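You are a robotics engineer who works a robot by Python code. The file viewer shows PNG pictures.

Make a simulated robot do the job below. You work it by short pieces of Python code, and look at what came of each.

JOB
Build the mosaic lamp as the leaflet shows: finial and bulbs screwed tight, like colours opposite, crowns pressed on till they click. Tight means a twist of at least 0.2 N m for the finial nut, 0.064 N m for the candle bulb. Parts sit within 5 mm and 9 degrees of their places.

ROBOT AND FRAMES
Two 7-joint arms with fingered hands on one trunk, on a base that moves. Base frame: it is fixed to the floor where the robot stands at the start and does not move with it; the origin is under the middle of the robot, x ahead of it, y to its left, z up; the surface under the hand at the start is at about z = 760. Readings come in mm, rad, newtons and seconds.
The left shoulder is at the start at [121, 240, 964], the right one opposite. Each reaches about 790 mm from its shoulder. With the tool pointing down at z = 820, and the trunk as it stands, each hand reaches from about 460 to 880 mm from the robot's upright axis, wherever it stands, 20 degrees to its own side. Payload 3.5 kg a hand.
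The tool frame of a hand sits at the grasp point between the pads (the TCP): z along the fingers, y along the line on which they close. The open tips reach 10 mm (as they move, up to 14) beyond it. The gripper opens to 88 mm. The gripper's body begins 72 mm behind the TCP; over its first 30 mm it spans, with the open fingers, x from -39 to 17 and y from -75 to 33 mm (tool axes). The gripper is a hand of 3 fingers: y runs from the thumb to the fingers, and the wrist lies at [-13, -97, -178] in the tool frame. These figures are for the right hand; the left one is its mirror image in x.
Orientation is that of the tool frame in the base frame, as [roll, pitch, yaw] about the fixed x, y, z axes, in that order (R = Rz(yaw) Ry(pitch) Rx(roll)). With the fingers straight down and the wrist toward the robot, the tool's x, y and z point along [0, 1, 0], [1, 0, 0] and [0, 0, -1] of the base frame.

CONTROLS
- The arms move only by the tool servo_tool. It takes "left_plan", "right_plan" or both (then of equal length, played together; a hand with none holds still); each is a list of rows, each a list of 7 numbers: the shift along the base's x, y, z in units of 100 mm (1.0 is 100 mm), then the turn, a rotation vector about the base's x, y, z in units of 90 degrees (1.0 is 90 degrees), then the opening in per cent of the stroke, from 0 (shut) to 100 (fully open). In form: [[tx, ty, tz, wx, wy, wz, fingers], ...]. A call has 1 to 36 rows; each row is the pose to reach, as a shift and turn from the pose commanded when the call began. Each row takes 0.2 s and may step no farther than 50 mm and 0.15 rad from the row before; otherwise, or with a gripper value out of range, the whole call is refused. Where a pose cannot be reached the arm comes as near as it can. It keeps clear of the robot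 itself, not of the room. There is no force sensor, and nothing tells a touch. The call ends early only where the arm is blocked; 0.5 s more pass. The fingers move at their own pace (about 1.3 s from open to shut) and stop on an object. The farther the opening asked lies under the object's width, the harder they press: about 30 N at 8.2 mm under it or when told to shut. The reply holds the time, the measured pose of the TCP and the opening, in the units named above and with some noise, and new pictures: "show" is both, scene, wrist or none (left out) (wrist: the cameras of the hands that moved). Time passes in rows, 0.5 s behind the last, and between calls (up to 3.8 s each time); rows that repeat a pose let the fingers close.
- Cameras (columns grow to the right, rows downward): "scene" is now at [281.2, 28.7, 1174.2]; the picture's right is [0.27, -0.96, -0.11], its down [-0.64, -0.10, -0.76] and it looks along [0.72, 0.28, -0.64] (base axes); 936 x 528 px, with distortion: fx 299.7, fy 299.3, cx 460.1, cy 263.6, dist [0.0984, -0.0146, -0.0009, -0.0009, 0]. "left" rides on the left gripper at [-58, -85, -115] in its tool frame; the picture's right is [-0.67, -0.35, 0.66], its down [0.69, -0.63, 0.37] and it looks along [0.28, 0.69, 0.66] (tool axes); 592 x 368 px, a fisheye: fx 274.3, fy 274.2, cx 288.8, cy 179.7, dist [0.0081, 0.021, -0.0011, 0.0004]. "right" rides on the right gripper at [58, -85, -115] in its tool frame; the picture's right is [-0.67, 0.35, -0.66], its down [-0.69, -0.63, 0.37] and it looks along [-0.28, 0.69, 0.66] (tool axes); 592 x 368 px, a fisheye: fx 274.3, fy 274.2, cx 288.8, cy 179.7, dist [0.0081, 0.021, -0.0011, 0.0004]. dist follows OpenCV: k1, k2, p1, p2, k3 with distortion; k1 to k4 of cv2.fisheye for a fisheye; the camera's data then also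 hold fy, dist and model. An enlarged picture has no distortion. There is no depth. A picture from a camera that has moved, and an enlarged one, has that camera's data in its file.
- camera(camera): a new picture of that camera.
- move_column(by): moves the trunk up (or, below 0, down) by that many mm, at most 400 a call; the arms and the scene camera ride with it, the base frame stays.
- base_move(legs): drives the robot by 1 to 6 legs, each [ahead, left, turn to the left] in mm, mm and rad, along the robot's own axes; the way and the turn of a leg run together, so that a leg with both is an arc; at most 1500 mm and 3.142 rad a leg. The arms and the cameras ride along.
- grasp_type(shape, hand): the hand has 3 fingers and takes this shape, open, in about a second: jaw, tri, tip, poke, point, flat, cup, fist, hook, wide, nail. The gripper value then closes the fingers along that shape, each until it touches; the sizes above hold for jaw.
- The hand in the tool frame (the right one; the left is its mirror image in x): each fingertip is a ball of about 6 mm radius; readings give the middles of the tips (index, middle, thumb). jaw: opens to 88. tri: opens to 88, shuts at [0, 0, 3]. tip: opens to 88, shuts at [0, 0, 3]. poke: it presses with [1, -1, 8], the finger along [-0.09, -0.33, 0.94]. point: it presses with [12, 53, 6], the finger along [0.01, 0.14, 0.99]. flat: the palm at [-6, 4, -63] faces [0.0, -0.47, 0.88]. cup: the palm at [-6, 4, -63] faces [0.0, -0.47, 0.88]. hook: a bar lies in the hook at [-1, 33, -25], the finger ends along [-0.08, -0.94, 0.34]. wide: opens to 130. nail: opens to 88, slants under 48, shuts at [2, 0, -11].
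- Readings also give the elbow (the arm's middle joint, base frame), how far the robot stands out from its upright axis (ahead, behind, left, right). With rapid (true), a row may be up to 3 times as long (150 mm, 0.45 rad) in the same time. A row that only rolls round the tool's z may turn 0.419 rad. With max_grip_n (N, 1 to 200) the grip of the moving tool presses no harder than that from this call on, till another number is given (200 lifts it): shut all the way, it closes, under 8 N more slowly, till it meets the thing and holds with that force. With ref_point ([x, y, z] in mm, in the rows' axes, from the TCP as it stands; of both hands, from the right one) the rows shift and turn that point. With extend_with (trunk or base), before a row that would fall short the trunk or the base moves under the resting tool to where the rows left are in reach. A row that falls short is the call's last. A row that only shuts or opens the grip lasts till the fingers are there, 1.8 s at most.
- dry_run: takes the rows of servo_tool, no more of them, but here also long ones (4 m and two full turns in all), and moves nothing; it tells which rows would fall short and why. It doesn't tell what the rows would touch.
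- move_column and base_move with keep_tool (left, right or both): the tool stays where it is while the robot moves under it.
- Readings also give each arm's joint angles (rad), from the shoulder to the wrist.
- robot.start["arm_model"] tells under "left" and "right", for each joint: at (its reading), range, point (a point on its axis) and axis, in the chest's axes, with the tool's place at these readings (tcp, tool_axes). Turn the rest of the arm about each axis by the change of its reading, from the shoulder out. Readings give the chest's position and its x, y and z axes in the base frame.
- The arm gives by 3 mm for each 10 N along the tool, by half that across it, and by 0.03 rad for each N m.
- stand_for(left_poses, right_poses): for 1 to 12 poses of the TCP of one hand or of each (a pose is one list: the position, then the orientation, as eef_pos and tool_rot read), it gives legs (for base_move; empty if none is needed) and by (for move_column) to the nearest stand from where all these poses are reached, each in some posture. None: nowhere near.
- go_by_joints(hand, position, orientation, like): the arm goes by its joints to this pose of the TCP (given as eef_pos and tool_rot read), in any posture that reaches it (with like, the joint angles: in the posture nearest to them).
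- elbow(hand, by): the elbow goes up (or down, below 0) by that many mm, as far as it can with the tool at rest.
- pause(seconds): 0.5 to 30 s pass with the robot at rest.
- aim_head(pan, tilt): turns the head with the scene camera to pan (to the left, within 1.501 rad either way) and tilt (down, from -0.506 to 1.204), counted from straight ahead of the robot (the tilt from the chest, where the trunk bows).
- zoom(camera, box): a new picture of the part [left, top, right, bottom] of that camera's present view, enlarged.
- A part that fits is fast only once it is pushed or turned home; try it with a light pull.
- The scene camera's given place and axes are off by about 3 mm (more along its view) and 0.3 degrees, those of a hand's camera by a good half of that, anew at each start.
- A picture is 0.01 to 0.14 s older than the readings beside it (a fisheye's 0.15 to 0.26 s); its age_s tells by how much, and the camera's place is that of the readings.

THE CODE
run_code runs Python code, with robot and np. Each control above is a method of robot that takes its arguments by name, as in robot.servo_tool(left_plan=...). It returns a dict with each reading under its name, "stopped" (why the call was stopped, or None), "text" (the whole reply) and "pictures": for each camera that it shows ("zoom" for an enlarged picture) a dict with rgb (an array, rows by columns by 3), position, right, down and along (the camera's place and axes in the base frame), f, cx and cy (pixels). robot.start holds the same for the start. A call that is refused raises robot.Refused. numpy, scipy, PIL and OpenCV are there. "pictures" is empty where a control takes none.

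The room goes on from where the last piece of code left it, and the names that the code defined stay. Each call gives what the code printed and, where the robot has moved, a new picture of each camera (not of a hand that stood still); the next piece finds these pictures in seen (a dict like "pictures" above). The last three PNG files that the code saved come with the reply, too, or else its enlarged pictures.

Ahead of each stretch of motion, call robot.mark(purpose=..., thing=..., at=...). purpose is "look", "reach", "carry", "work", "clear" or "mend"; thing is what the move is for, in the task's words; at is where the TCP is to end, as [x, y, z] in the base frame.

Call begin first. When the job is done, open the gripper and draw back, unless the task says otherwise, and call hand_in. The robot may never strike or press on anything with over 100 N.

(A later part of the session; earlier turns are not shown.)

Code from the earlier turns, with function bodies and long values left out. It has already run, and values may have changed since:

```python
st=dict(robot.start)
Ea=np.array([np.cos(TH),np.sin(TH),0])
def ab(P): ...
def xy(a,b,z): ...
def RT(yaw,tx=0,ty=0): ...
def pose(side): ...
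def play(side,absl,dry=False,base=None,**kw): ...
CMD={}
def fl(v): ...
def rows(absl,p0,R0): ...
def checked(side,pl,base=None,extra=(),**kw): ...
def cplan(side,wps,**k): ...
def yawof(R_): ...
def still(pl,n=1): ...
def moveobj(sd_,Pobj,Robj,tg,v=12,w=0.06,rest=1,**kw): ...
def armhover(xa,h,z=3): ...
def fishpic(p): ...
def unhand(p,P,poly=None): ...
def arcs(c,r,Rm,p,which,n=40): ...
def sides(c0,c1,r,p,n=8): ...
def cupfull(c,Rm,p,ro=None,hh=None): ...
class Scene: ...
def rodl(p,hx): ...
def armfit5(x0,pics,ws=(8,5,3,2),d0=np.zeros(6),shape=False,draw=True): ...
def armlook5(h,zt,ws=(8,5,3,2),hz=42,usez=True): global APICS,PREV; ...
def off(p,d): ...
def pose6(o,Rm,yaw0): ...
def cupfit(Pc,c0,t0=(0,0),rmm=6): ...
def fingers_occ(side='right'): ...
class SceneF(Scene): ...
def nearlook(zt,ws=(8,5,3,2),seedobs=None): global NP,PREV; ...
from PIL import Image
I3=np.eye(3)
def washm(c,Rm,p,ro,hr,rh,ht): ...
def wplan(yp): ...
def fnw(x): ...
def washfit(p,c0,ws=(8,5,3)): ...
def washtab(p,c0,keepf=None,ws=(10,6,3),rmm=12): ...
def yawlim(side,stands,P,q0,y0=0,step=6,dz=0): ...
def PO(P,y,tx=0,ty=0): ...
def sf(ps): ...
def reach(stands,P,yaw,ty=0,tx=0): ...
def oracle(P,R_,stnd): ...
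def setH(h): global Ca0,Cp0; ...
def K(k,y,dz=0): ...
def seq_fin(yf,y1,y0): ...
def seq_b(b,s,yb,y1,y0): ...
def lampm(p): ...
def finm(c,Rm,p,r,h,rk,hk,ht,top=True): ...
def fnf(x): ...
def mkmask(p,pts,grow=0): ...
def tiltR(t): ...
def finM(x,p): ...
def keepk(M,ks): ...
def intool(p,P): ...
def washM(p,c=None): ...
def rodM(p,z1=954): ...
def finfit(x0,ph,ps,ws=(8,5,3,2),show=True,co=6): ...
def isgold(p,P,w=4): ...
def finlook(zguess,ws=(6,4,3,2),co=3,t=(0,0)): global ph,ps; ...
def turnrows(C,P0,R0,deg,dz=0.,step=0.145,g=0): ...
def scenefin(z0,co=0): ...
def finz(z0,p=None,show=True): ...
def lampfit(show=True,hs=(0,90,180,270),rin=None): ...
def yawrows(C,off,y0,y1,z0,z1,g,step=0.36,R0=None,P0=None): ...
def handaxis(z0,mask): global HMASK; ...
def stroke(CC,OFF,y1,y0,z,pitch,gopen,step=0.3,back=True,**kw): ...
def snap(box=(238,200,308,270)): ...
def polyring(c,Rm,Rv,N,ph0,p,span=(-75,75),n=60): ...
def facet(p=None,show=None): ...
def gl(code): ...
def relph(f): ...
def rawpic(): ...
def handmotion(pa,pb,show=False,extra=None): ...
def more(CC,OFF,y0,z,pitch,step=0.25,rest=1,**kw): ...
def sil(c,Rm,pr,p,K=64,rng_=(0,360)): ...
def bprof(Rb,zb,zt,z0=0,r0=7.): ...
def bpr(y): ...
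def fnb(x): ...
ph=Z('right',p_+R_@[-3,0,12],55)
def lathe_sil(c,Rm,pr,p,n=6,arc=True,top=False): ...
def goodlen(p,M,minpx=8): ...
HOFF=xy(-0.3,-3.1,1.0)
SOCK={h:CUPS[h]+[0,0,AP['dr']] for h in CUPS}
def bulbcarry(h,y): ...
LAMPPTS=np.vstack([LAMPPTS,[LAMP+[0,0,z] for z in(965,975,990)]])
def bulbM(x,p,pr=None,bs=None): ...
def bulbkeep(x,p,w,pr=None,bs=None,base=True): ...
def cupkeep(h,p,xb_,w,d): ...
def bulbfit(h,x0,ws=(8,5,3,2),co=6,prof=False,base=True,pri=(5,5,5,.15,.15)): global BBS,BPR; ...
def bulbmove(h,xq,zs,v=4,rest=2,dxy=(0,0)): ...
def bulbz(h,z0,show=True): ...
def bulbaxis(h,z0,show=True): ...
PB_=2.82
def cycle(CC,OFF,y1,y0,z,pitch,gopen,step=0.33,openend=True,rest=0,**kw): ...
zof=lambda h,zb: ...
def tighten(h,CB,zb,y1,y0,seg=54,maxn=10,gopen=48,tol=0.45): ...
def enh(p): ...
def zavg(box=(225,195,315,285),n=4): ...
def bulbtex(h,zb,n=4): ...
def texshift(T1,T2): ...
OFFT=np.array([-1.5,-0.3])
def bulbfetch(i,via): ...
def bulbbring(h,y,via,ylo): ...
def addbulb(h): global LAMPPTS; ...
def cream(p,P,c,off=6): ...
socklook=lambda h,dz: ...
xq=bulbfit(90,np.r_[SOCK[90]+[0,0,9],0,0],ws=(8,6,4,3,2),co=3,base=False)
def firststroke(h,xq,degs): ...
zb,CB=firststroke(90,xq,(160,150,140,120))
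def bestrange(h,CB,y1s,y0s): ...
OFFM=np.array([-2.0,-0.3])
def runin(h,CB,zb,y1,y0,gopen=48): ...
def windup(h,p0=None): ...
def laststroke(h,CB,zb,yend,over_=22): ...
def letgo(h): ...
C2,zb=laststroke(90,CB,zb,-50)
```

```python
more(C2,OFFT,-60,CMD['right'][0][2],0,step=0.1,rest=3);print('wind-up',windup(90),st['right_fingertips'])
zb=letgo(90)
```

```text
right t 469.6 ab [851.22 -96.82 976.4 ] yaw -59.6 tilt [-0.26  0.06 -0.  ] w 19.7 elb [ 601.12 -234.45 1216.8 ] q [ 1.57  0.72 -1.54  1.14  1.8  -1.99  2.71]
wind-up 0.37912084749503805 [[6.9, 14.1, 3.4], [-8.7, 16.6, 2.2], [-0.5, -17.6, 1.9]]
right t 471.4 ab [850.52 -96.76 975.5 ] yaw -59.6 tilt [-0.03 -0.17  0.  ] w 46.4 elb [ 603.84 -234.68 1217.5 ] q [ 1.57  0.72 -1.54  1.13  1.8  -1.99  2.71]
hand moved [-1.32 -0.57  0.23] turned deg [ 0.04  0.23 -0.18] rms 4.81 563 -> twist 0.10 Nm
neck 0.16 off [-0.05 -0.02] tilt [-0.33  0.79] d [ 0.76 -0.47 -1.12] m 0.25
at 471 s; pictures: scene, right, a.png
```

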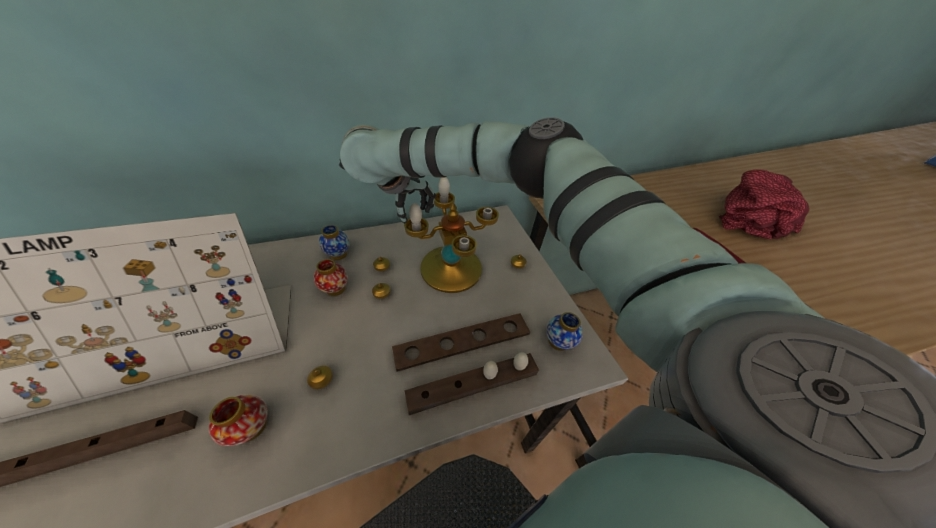

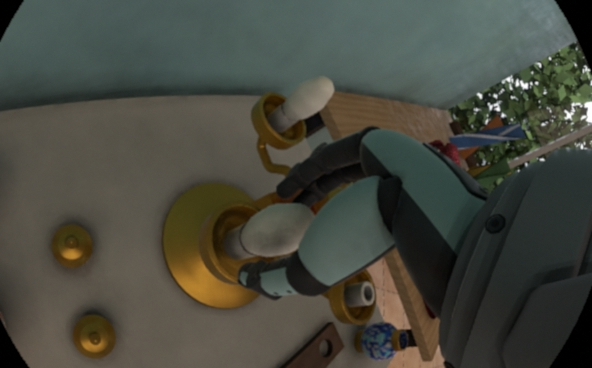

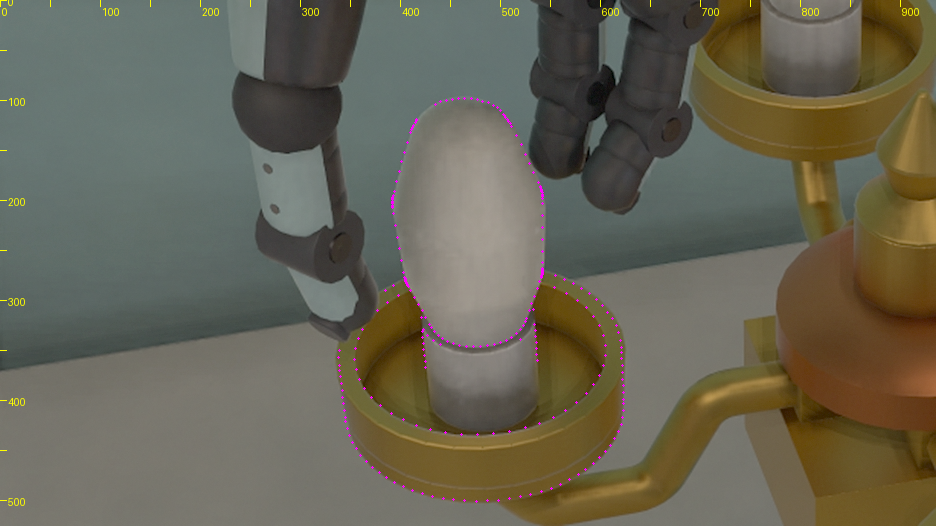

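```python
addbulb(90);BT=np.array([-1.0,-0.5,22.0])
bulbfetch(2,xy(700,-130,1045))
assert st['right_grip_width']>12
def bulbbring(h,y,via,ylo):
    T=SOCK[h]+HOFF+[0,0,24]-RT(y)@[-4.,0,22];P0=CMD['right'][0]
    robot.mark(purpose='carry',thing='bulb',at=fl(T-[0,0,17]))
    pl=cplan('right',[dict(p=P0+[0,0,24],v=9),dict(p=P0+[0,0,60],v=24)]+[dict(p=v,R=RT(y)) for v in via]+[dict(p=T+[0,0,24],v=28,R=RT(y)),dict(p=T,v=12)])
    tips=np.array([p+R_@[-4,0,39] for p,R_,g in pl]);cl=[int(np.linalg.norm(LAMPPTS-t,axis=1).min()) for t in tips];print('base clearance',cl[-12:]);assert min(cl[:-3])>20
    checked('right',still(pl,2),extra=[(T-[0,0,20],RT(k),0) for k in(y,(y+ylo)/2,ylo)])
    socklook(h,14);return bulbfit(h,np.r_[SOCK[h]+[0,0,26],0,0.02],ws=(14,10,6,4,3,2),co=6)
xq=bulbbring(270,85,[xy(580,-200,950),xy(760,-290,1030)],-70)
```

```text
right t 480.5 ab [ 519.39 -174.99  809.3 ] yaw 89.9 tilt [ 0.15 -0.11 -0.  ] w 22.1 elb [ 450.55 -474.07 1173.2 ] q [ 0.7   1.48 -1.43  2.18  1.55 -0.38 -0.57]
[[5.0, 16.6, 3.2], [-9.7, 15.0, 4.4], [-0.1, -19.1, 2.0]]
base clearance [120, 95, 75, 67, 72, 75, 57, 41, 32, 24, 15, 12]
right t 485.2 ab [ 846.38 -277.96  999.8 ] yaw 85.0 tilt [ 0.09 -0.17 -0.  ] w 21.0 elb [ 558.22 -367.87 1184.5 ] q [ 1.19  1.09 -0.89  0.69  2.6  -1.79 -0.89]
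neck-socket [ 0.36 -0.68 25.24] tip [-0.03  0.03  9.06] tilt [2.13 1.9 ] d [ 2.29  0.36 -2.39  0.64  0.33 -0.43] m 0.33 sd [0.09 0.05 0.11] in tool [-0.88  0.12 20.53]
at 485 s; pictures: scene, right, a.png
```

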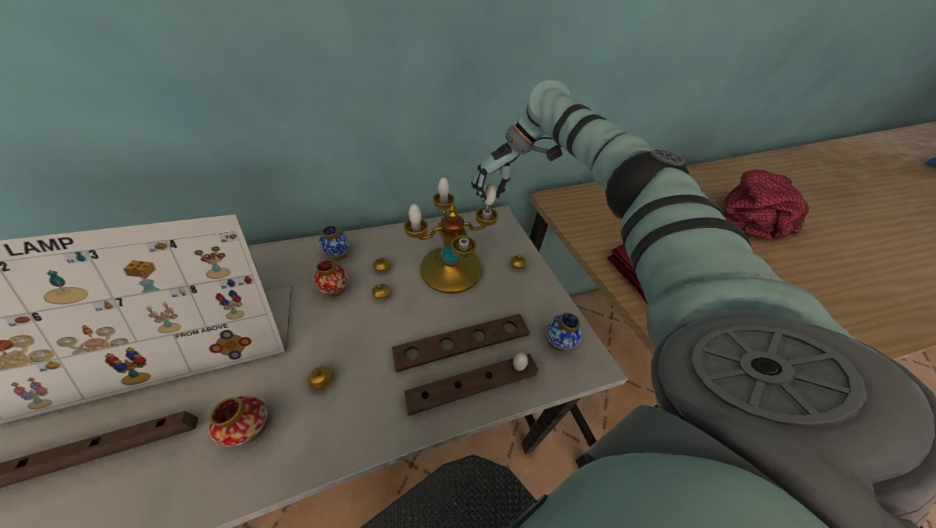

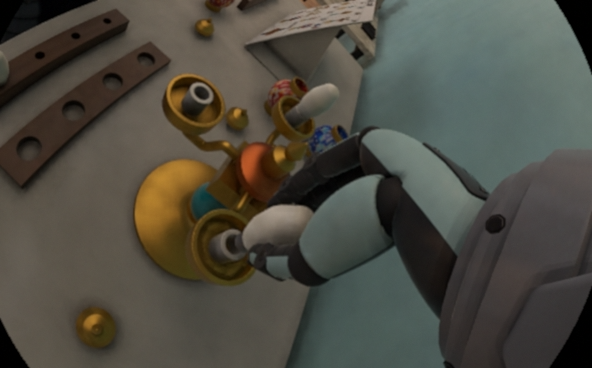

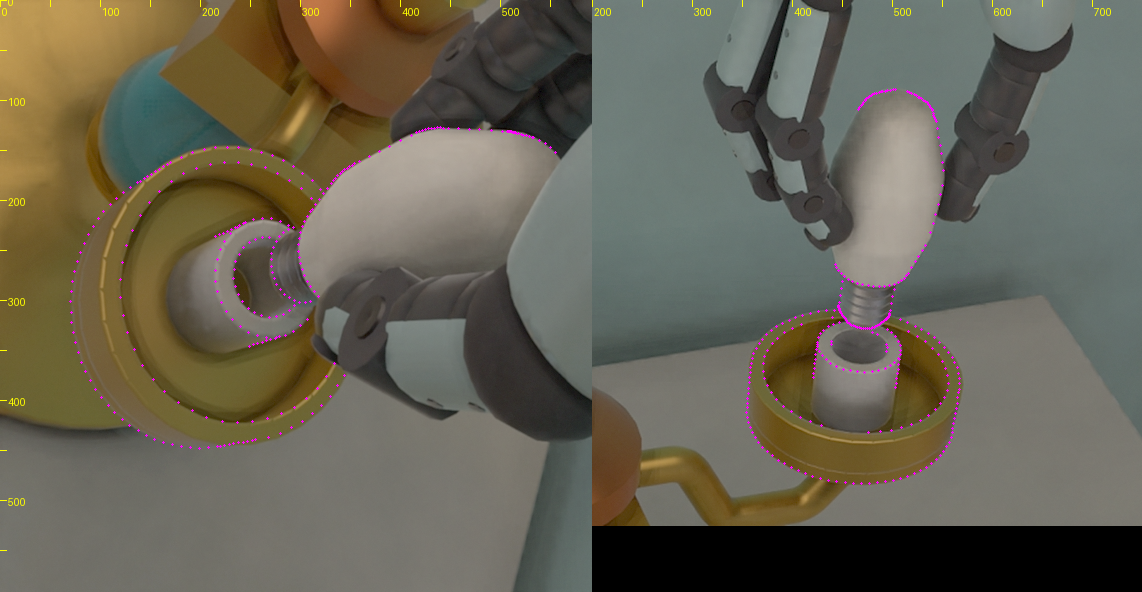

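```python
moveobj('right',xq[:3],tiltR(xq[3:5]),[(SOCK[270]+0.3*Ea+[0,0,19],I3,dict(v=4)),(SOCK[270]+0.3*Ea+[0,0,6.5],I3,dict(v=3.5))],rest=2)
socklook(270,6);xq=bulbfit(270,np.r_[SOCK[270]+[0,0,9],0,0],ws=(8,6,4,3,2),co=3,base=False);print(st['right_fingertips'])
if abs(xq[2]-SOCK[270][2]-8.8)<0.5 and np.hypot(*(xq[:2]-SOCK[270][:2]))<0.8:
    zb,CB=firststroke(270,xq,(170,160,150,140,120))
    y1,y0=bestrange(270,CB,(100,95,90,85),(-100,-95,-90,-85,-80,-75,-70,-65,-60))
```

```text
right t 487.0 ab [ 843.17 -275.45  981.3 ] yaw 85.0 tilt [ 2.1  -1.72 -0.06] w 21.3 elb [ 553.94 -372.1  1170.2 ] q [ 1.13  1.1  -0.84  0.78  2.5  -1.72 -0.89]
neck-socket [-0.2  -0.    8.89] tip [-0.14  0.08 -7.31] tilt [ 0.36 -0.14] d [ 0.89  1.42 -0.5   0.88  0.19 -0.61] m 0.31 sd [0.1  0.08 0.12] in tool [-1.38 -0.62 20.47]
[[4.7, 14.9, 3.1], [-8.8, 14.3, 2.8], [-0.1, -19.1, 2.0]]
axis [-3.05 -2.75  7.83]
stroke 170
right t 493.1 ab [ 846.64 -277.3   978.9 ] yaw -85.0 tilt [ 2.38 -1.72 -0.07] w 43.8 elb [ 579.62 -327.71 1208.6 ] q [ 1.4   1.01 -1.35  1.09  1.9  -2.17  2.83]
neck 7.20 off [-0.01 -0.  ] tilt [0.7  0.88] d [ 0.68  0.51 -0.1 ] m 0.30
neck in tool [-0.85  0.6  20.32] neck 6.78 commanded-frame axis [-2.41 -3.92  0.8 ] m 0.66
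range 95 -100
at 493 s; pictures: scene, right, a.png, b.png
```

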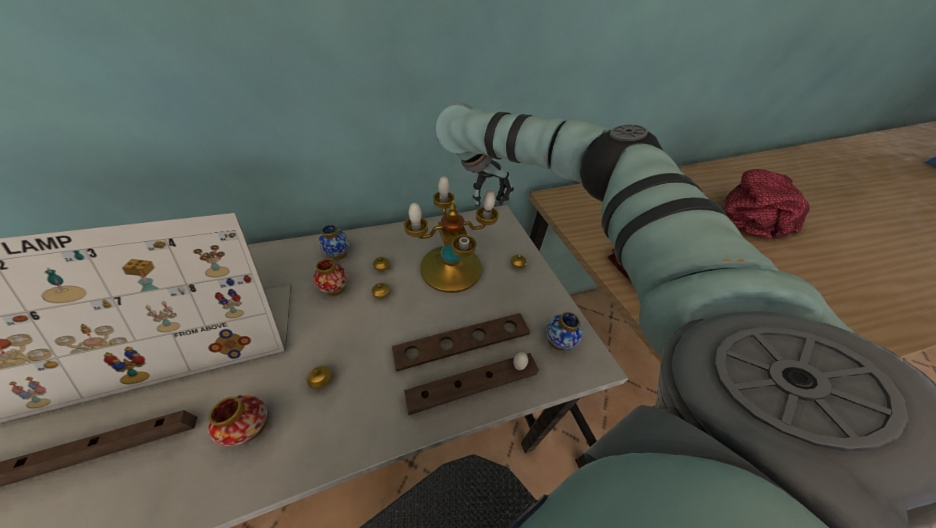

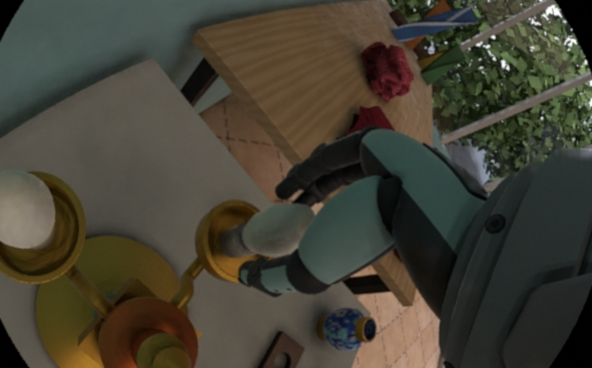

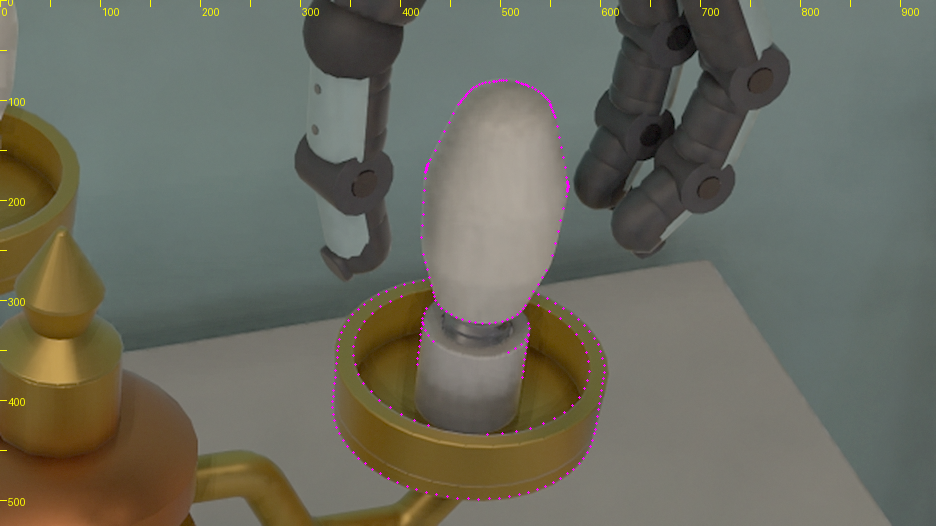

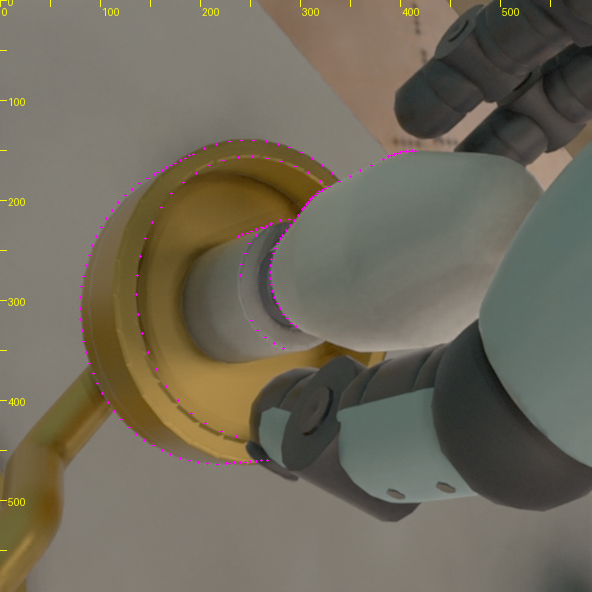

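```python
def runin(h,CB,zb,y1,y0,gopen=48):
    span=y1-y0
    while (zb-0.2)/PB_*360+30>span:
        dg=min(span,(zb-0.2)/PB_*360-50)
        cycle(CB,OFFM,y0+dg,y0,zof(h,zb),PB_,gopen,max_grip_n=10);z2=bulbz(h,zb-PB_*dg/360);print('   stroke %.0f sank %.2f of %.2f'%(dg,zb-z2,PB_*dg/360));ok=zb-z2>0.6*PB_*dg/360;zb=z2
        if st['stopped'] or not ok: break
    return zb
zb=runin(270,CB,zb,93,-97)
```

```text
right t 500.2 ab [ 848.3  -279.43  981.2 ] yaw -97.1 tilt [ 0.03 -0.29 -0.  ] w 40.4 elb [ 591.48 -299.68 1217.2 ] q [ 1.49  0.93 -1.52  0.94  2.05 -2.2   3.01]
neck 5.90 off [-0.07 -0.03] tilt [0.07 0.99] d [ 1.65  0.32 -0.69] m 0.28
   stroke 190 sank 1.31 of 1.49
right t 507.9 ab [ 848.27 -279.12  979.2 ] yaw -97.0 tilt [-0.15 -0.29  0.  ] w 41.5 elb [ 591.68 -300.55 1216.8 ] q [ 1.49  0.94 -1.53  0.95  2.05 -2.2   3.01]
neck 4.27 off [-0.07 -0.05] tilt [-0.04  0.93] d [ 1.34  0.38 -0.78] m 0.26
   stroke 190 sank 1.63 of 1.49
right t 515.4 ab [ 849.01 -278.58  978.1 ] yaw -97.0 tilt [-0.09 -0.06  0.  ] w 40.9 elb [ 589.38 -302.47 1212.1 ] q [ 1.46  0.93 -1.48  0.95  2.03 -2.22  3.02]
neck 2.92 off [-0.07 -0.02] tilt [0.05 0.91] d [ 1.57  0.24 -0.98] m 0.32
   stroke 190 sank 1.36 of 1.49
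right t 522.5 ab [ 847.98 -279.46  977.4 ] yaw -96.9 tilt [ 0.15  0.   -0.  ] w 41.0 elb [ 587.03 -300.69 1205.2 ] q [ 1.45  0.93 -1.46  0.95  2.02 -2.22  3.02]
neck 1.49 off [-0.07 -0.05] tilt [-0.1   0.97] d [ 1.41  0.23 -0.83] m 0.27
   stroke 190 sank 1.43 of 1.49
right t 528.2 ab [ 849.06 -278.79  976.6 ] yaw -96.6 tilt [-0.02 -0.17  0.  ] w 40.2 elb [ 591.3  -303.03 1212.4 ] q [ 1.48  0.93 -1.51  0.95  2.04 -2.2   3.01]
neck 0.58 off [-0.07 -0.04] tilt [0.11 0.75] d [ 1.36  0.34 -0.91] m 0.27
   stroke 115 sank 0.91 of 0.90
at 528 s; pictures: scene, right, a.png
```

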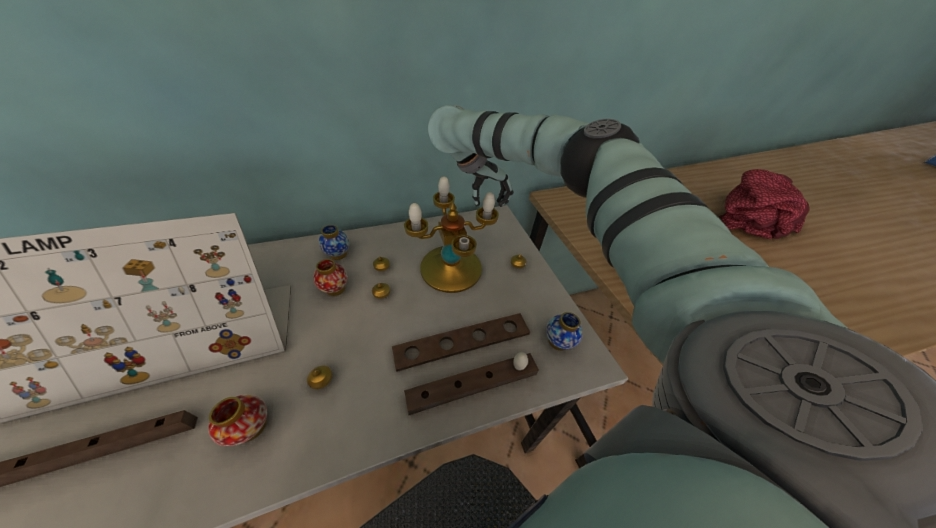

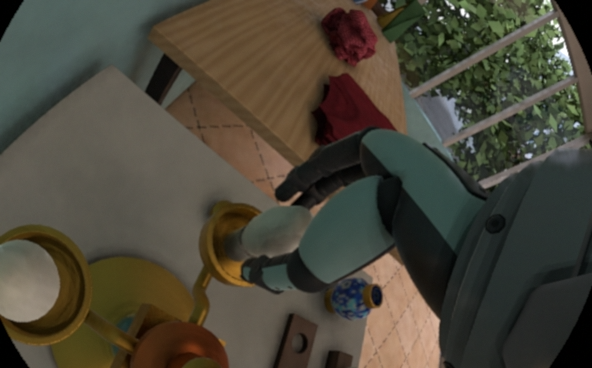

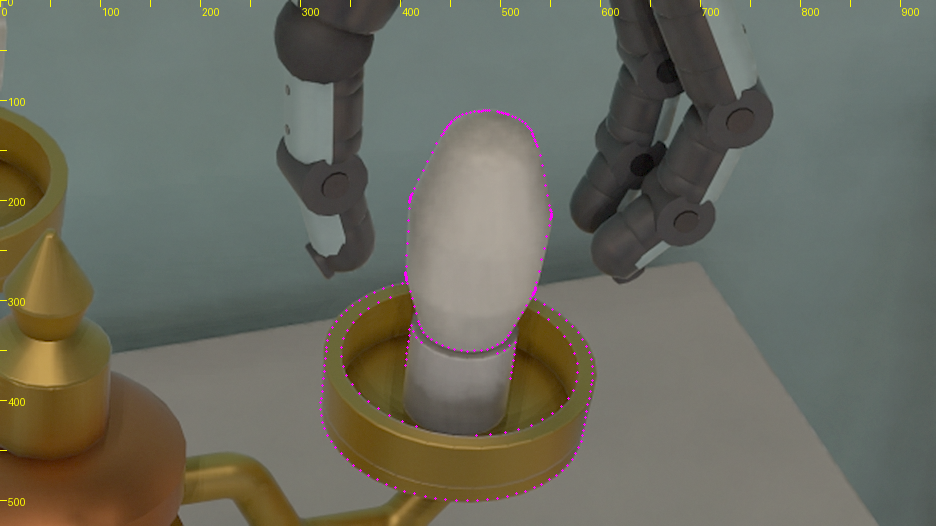

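```python
C2,zb=laststroke(270,CB,zb,-55,over_=38)
Image.fromarray(snap((225,180,330,285))['rgb']).save('b.png')
```

```text
neck in tool [-2.67 -0.01 23.54] neck 0.19 commanded-frame axis [-3.44 -3.54  0.36] m 0.71
right t 533.7 ab [ 848.94 -276.71  975.1 ] yaw -54.8 tilt [-0.09 -0.17  0.  ] w 20.1 elb [ 555.69 -376.   1220.5 ] q [ 1.36  1.19 -1.4   1.43  1.57 -1.77  2.37]
wind-up 0.19250322487524585 [[6.1, 13.5, 2.7], [-10.0, 16.9, 2.7], [-2.5, -18.1, 2.0]]
neck 0.16 off [-0.04 -0.04] tilt [0.72 0.43] d [1.63 0.78 0.09] m 0.26
at 534 s; pictures: scene, right, a.png, b.png
```

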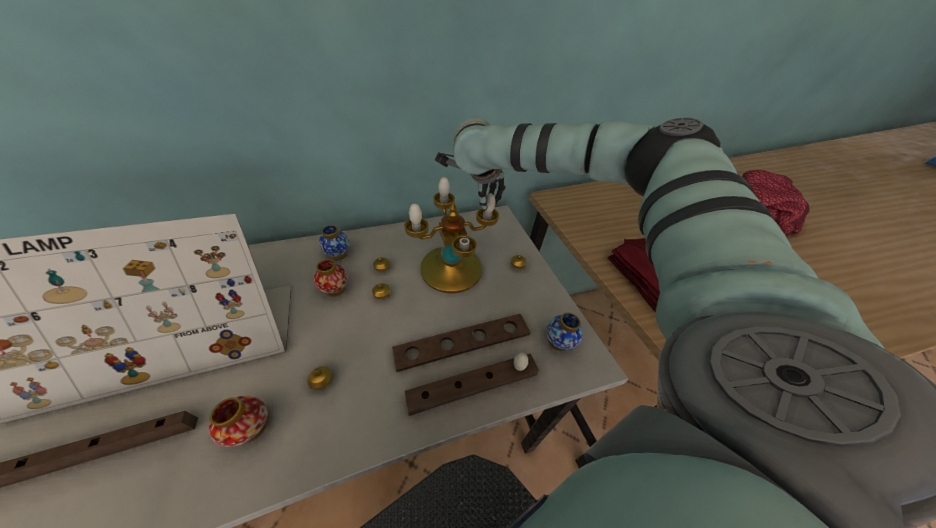

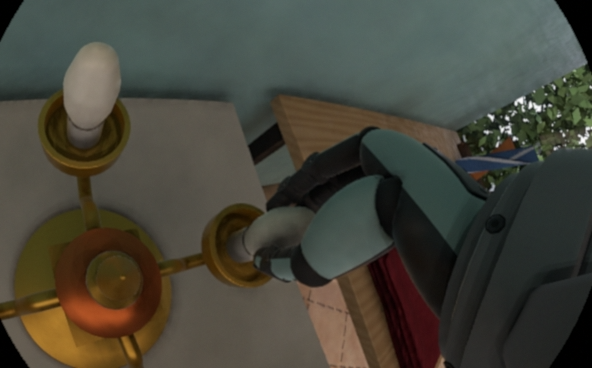

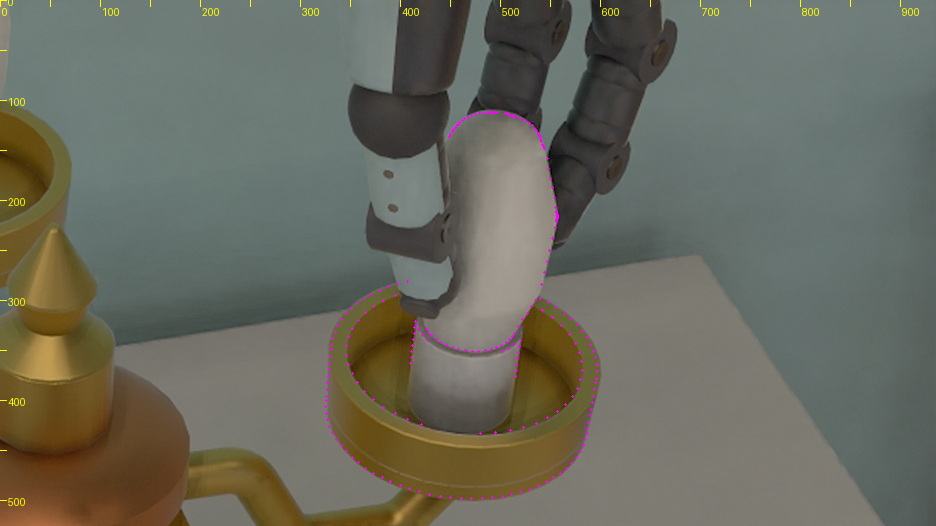

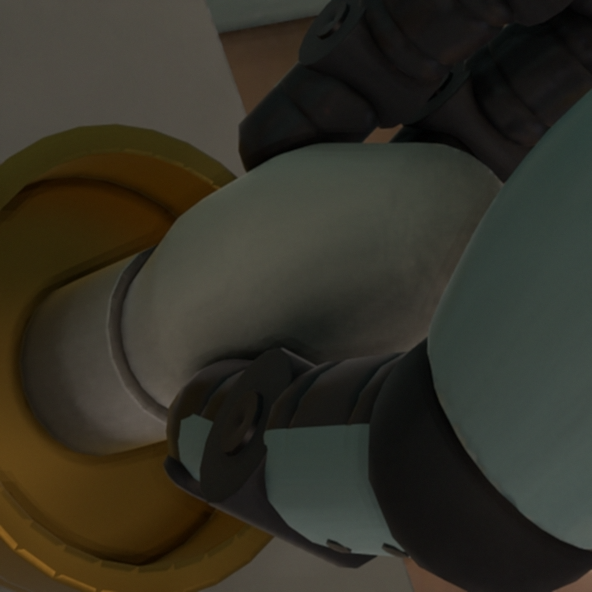

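```python
zb=letgo(270)
```

```text
right t 535.5 ab [ 847.35 -277.36  976.1 ] yaw -55.2 tilt [ 0.15 -0.06 -0.  ] w 48.6 elb [ 555.69 -376.   1220.5 ] q [ 1.36  1.19 -1.4   1.42  1.57 -1.77  2.38]
hand moved [-1.14 -1.86  0.73] turned deg [-0.02  0.21 -0.31] rms 4.23 625 -> twist 0.18 Nm
neck 0.12 off [-0.04 -0.02] tilt [0.87 1.1 ] d [1.92 0.96 0.26] m 0.26
at 536 s; pictures: scene, right, a.png
```

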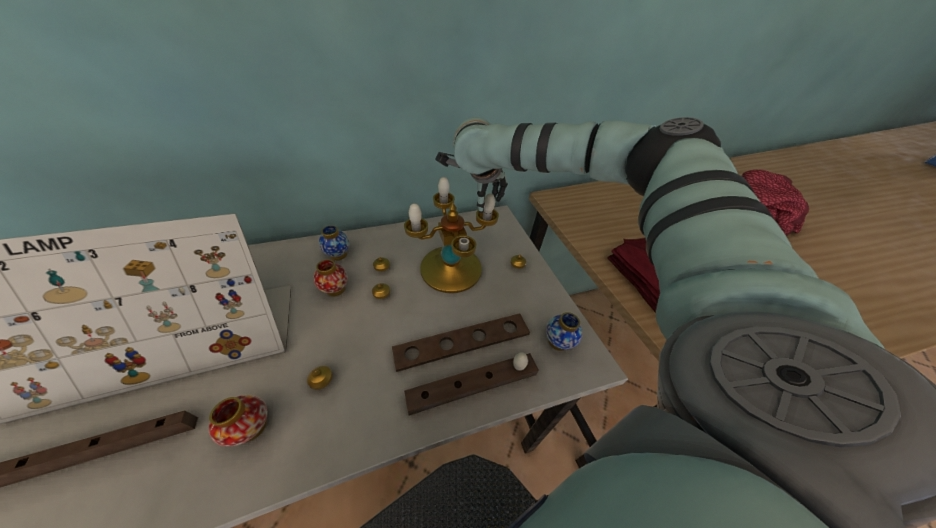

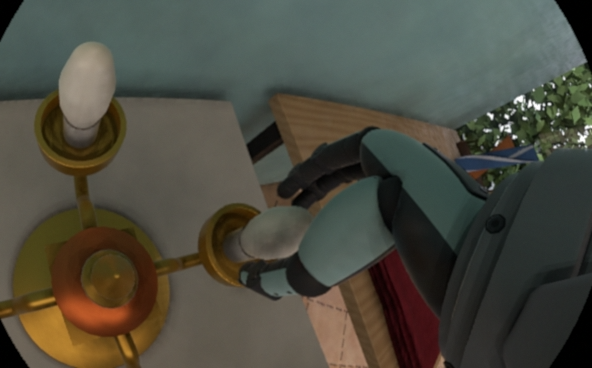

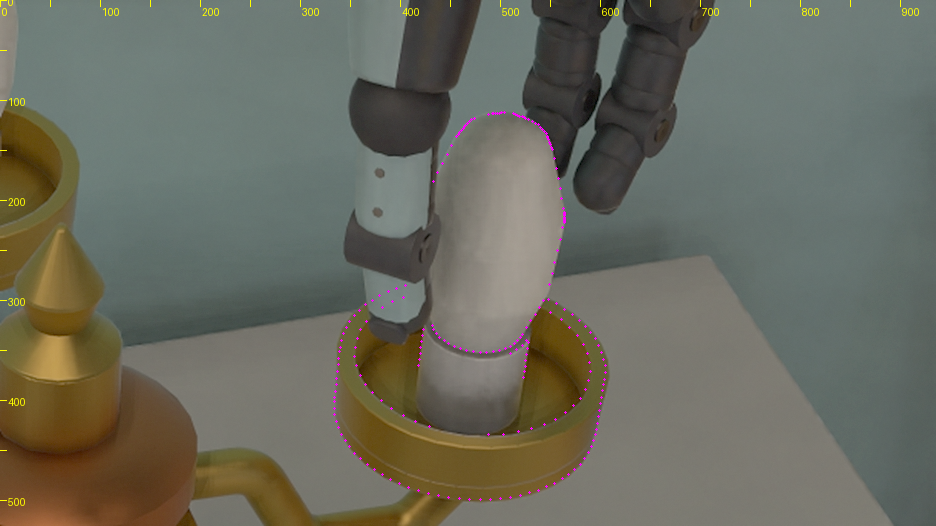

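```python
addbulb(270)
bulbfetch(3,xy(700,-270,1040))
assert st['right_grip_width']>12
xq=bulbbring(180,110,[xy(570,-235,950),xy(700,-200,1025)],-40)
```

```text
right t 544.1 ab [ 519.29 -242.88  808.2 ] yaw 90.0 tilt [ 0.15 -0.06 -0.  ] w 22.5 elb [ 433.96 -489.06 1213.6 ] q [ 0.8   1.64 -1.64  2.11  2.31 -0.32 -1.42]
[[4.6, 16.7, 3.5], [-9.3, 16.2, 2.8], [-0.2, -17.8, 2.1]]
base clearance [208, 183, 157, 128, 96, 69, 52, 41, 32, 24, 15, 12]
right t 548.1 ab [ 756.34 -188.89  999.3 ] yaw 110.2 tilt [-0.03 -0.17  0.  ] w 21.6 elb [ 543.42 -398.38 1219.6 ] q [ 1.29  1.26 -1.26  1.28  2.79 -1.6  -1.04]
neck-socket [-0.24 -1.07 24.7 ] tip [-0.37 -0.87  8.5 ] tilt [0.6  0.61] d [ 2.14  1.05 -1.74  0.35  0.07 -0.44] m 0.32 sd [0.06 0.06 0.11] in tool [-0.64 -0.09 21.3 ]
at 548 s; pictures: scene, right, a.png
```

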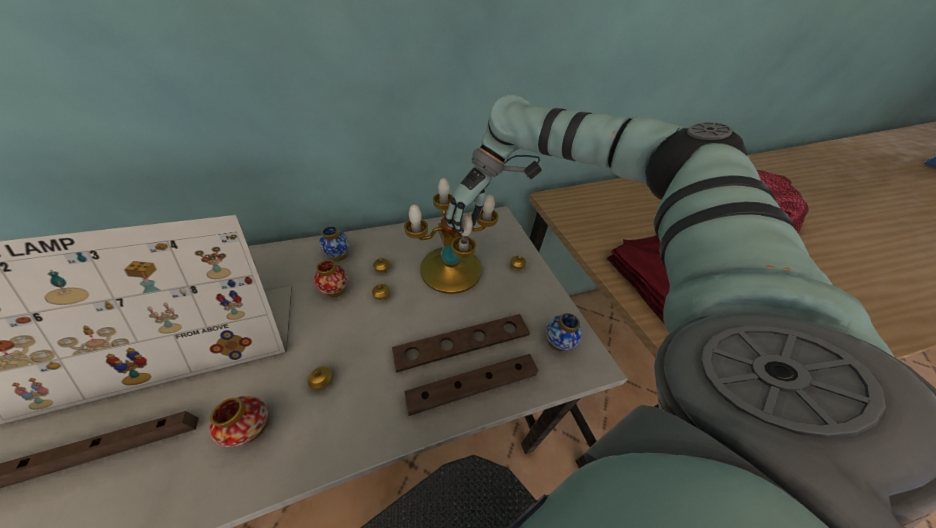

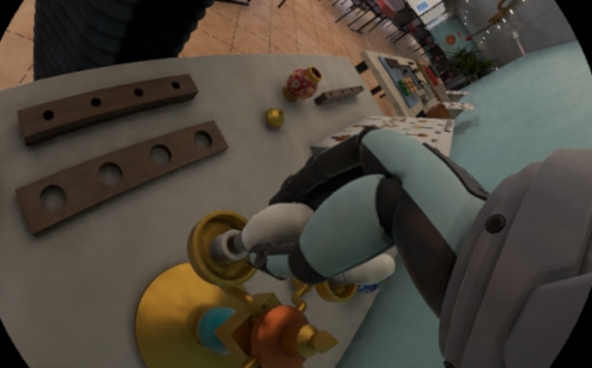

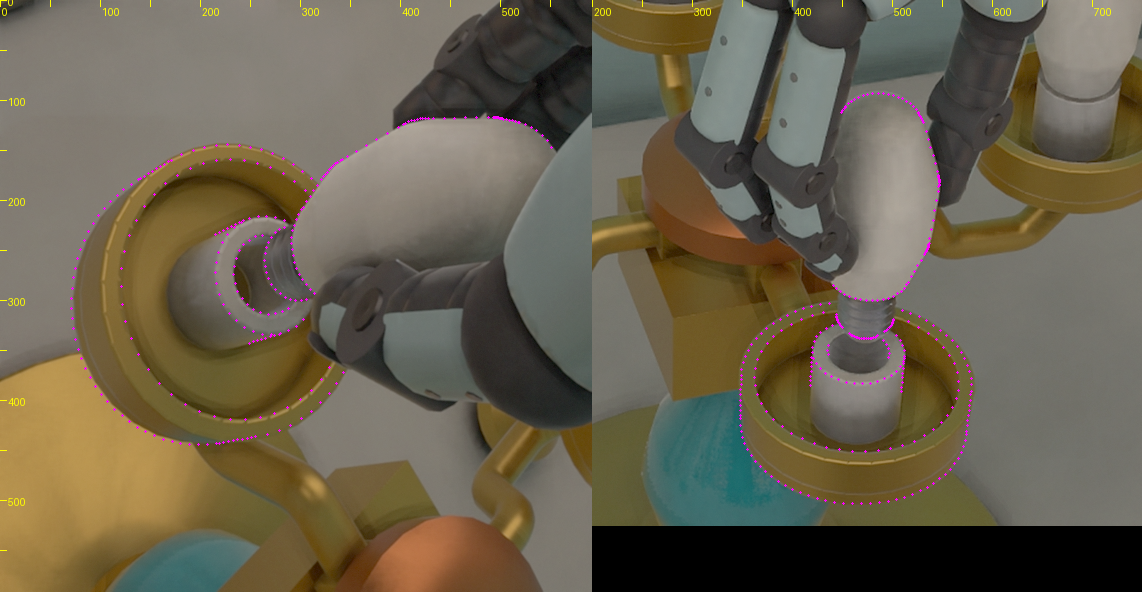

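```python
moveobj('right',xq[:3],tiltR(xq[3:5]),[(SOCK[180]+0.2*Ea+[0,0,19],I3,dict(v=4)),(SOCK[180]+0.2*Ea+[0,0,6.5],I3,dict(v=3.5))],rest=2)
socklook(180,6);xq=bulbfit(180,np.r_[SOCK[180]+[0,0,9],0,0],ws=(8,6,4,3,2),co=3,base=False);print(st['right_fingertips'])
if abs(xq[2]-SOCK[180][2]-8.8)<0.5 and np.hypot(*(xq[:2]-SOCK[180][:2]))<0.8:
    zb,CB=firststroke(180,xq,(180,170,160,150,140,120))
    y1,y0=bestrange(180,CB,(135,130,125,120,115,110,100),(-85,-80,-75,-70,-65,-60,-55,-50,-45,-40))
```

```text
right t 550.1 ab [ 756.88 -187.89  981.3 ] yaw 110.0 tilt [ 0.84 -0.11 -0.  ] w 23.3 elb [ 543.31 -397.53 1204.1 ] q [ 1.23  1.23 -1.21  1.28  2.72 -1.59 -1.03]
neck-socket [-0.05 -0.06  8.55] tip [ 0.05 -0.03 -7.65] tilt [ 0.18 -0.3 ] d [ 1.77  1.27 -2.29  0.2   0.   -0.64] m 0.31 sd [0.09 0.07 0.12] in tool [-1.19 -0.32 20.18]
[[4.7, 16.6, 3.0], [-9.1, 14.8, 1.5], [-0.4, -18.2, 2.3]]
axis [-2.4  -3.27  8.64]
stroke 180
right t 556.4 ab [ 759.71 -187.22  980.9 ] yaw -69.9 tilt [ 0.95 -0.23 -0.  ] w 43.4 elb [ 573.44 -312.99 1301.7 ] q [ 1.83  1.06 -1.98  1.7   1.99 -1.82  3.02]
neck 7.16 off [-0.07 -0.05] tilt [-0.12  0.78] d [ 0.91  0.04 -1.08] m 0.28
neck in tool [-1.24  0.72 20.8 ] neck 6.65 commanded-frame axis [-2.1  -4.25  1.  ] m 0.58
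range 135 -85
at 556 s; pictures: scene, right, a.png, b.png
```

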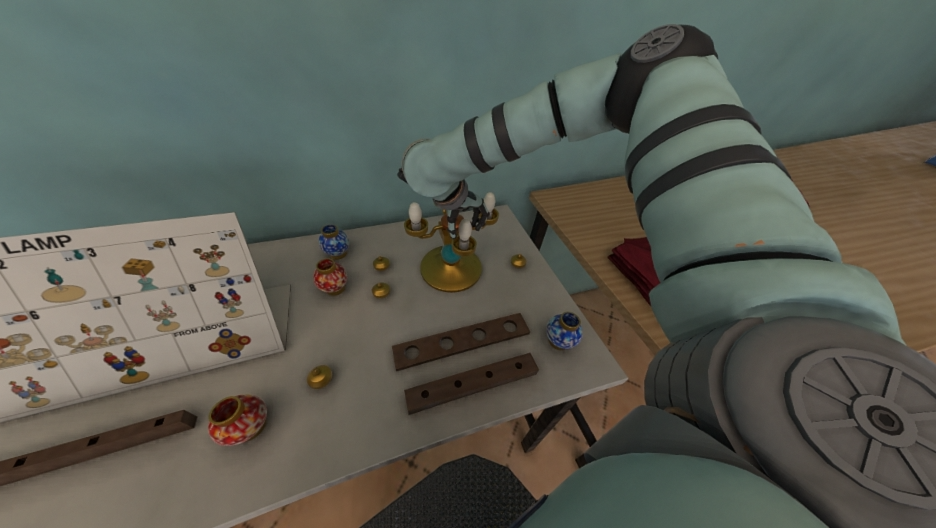

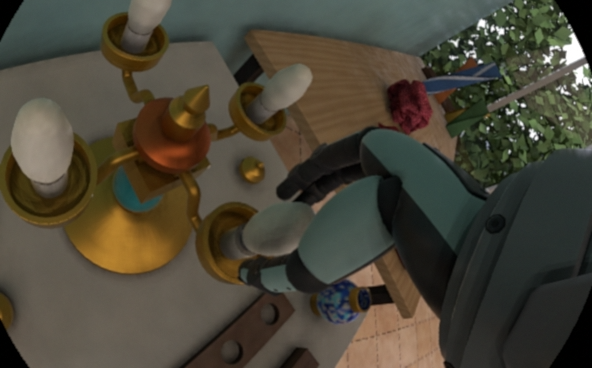

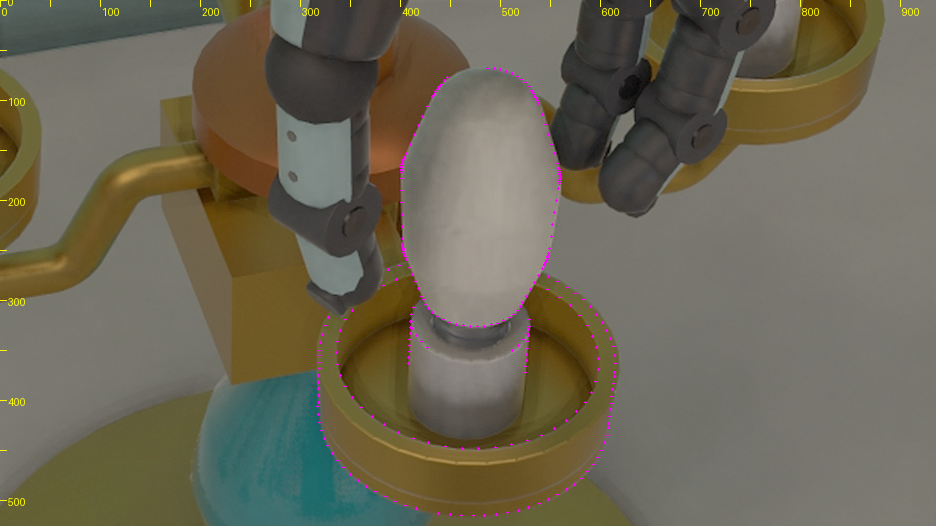

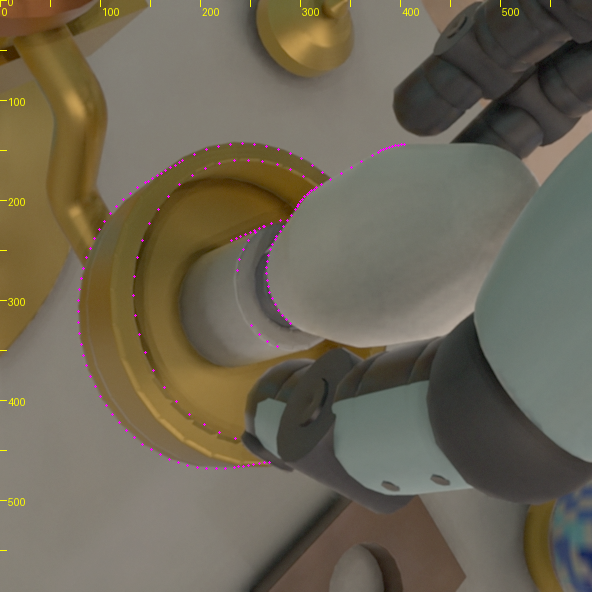

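```python
for k in range(4):
    cycle(CB,OFFM,125,-70,zof(180,zb),PB_,48,max_grip_n=10);z2=bulbz(180,zb-PB_*195/360);print('   sank %.2f of %.2f'%(zb-z2,PB_*195/360));ok=zb-z2>1.0;zb=z2
    if st['stopped'] or not ok: break
```

```text
right t 563.6 ab [ 759.43 -186.23  980.7 ] yaw -70.2 tilt [ 0.03 -0.46 -0.  ] w 41.5 elb [ 573.   -302.21 1309.4 ] q [ 1.86  1.02 -2.04  1.68  2.   -1.78  3.01]
neck 5.63 off [-0.07  0.  ] tilt [0.19 1.3 ] d [ 1.34 -0.09 -1.54] m 0.28
   sank 1.53 of 1.53
right t 570.8 ab [ 760.02 -187.19  980.7 ] yaw -69.9 tilt [-0.15 -0.11  0.  ] w 40.7 elb [ 573.   -302.21 1309.4 ] q [ 1.88  1.03 -2.06  1.7   1.99 -1.76  3.01]
neck 4.21 off [-0.07  0.  ] tilt [0.22 1.21] d [ 1.28 -0.   -1.45] m 0.26
   sank 1.42 of 1.53
right t 578.0 ab [ 760.11 -186.39  977.6 ] yaw -69.8 tilt [-0.03 -0.17  0.  ] w 40.0 elb [ 576.53 -304.68 1306.4 ] q [ 1.86  1.02 -2.05  1.69  1.98 -1.76  3.01]
neck 2.52 off [-0.06  0.  ] tilt [0.12 1.19] d [ 1.37 -0.01 -1.82] m 0.32
   sank 1.69 of 1.53
right t 586.1 ab [ 761.13 -188.58  974.7 ] yaw -70.0 tilt [0.09 0.06 0.  ] w 42.3 elb [ 572.02 -305.06 1304.1 ] q [ 1.84  1.02 -2.04  1.69  1.97 -1.76  3.02]
neck 1.02 off [-0.06  0.02] tilt [0.22 1.2 ] d [ 1.42  0.06 -1.79] m 0.31
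   sank 1.50 of 1.53
at 586 s; pictures: scene, right, a.png
```

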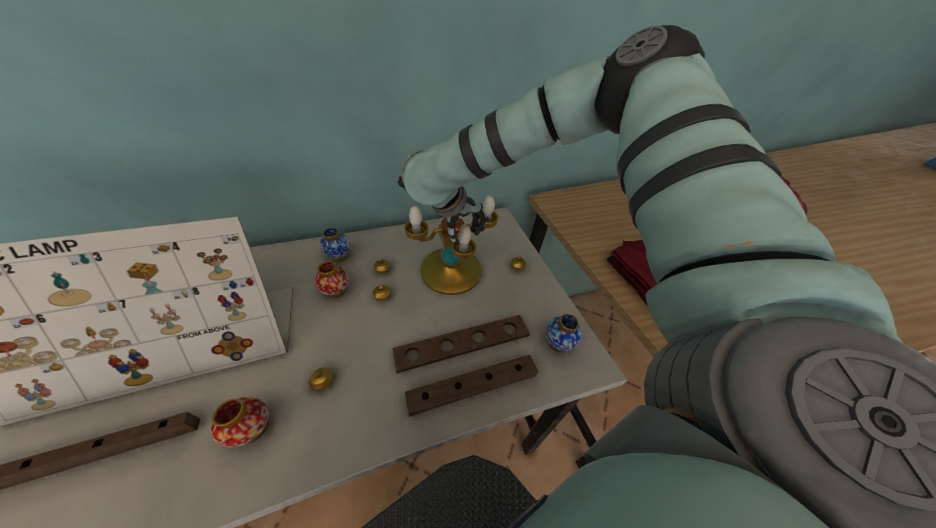

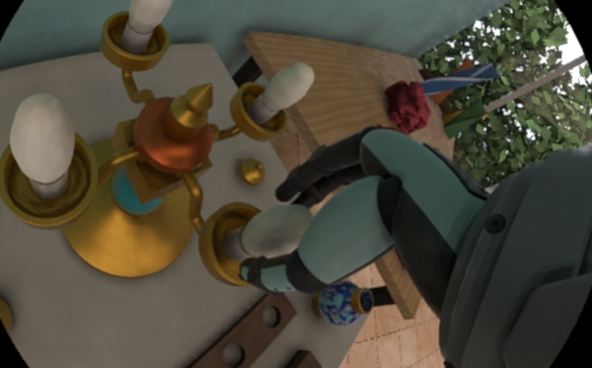

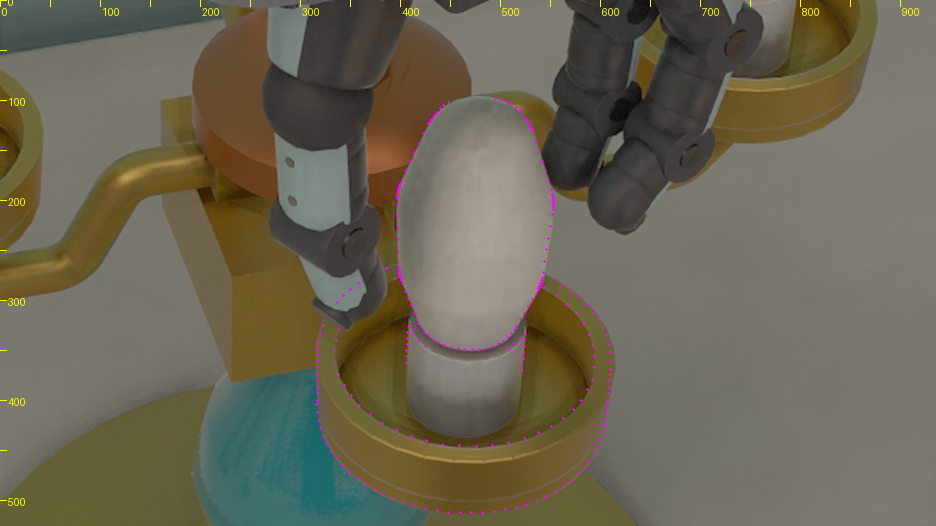

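```python
C2,zb=laststroke(180,CB,zb,-48,over_=58)
Image.fromarray(snap((225,180,330,285))['rgb']).save('b.png')
```

```text
neck in tool [-2.24  0.15 22.22] neck 0.77 commanded-frame axis [-2.32 -4.27  1.51] m 0.77
right t 593.9 ab [ 759.5 -188.1  975.6] yaw -47.5 tilt [-0.26  0.06 -0.  ] w 19.3 elb [ 556.12 -366.75 1247.6 ] q [ 1.51  1.19 -1.59  1.86  1.65 -1.89  2.75]
wind-up 0.5258261042684751 [[7.5, 14.2, 3.0], [-8.2, 17.5, 3.8], [-2.5, -18.5, 1.7]]
neck 0.07 off [-0.04 -0.03] tilt [0.41 0.98] d [ 0.57  0.32 -1.02] m 0.39
at 594 s; pictures: scene, right, a.png, b.png
```

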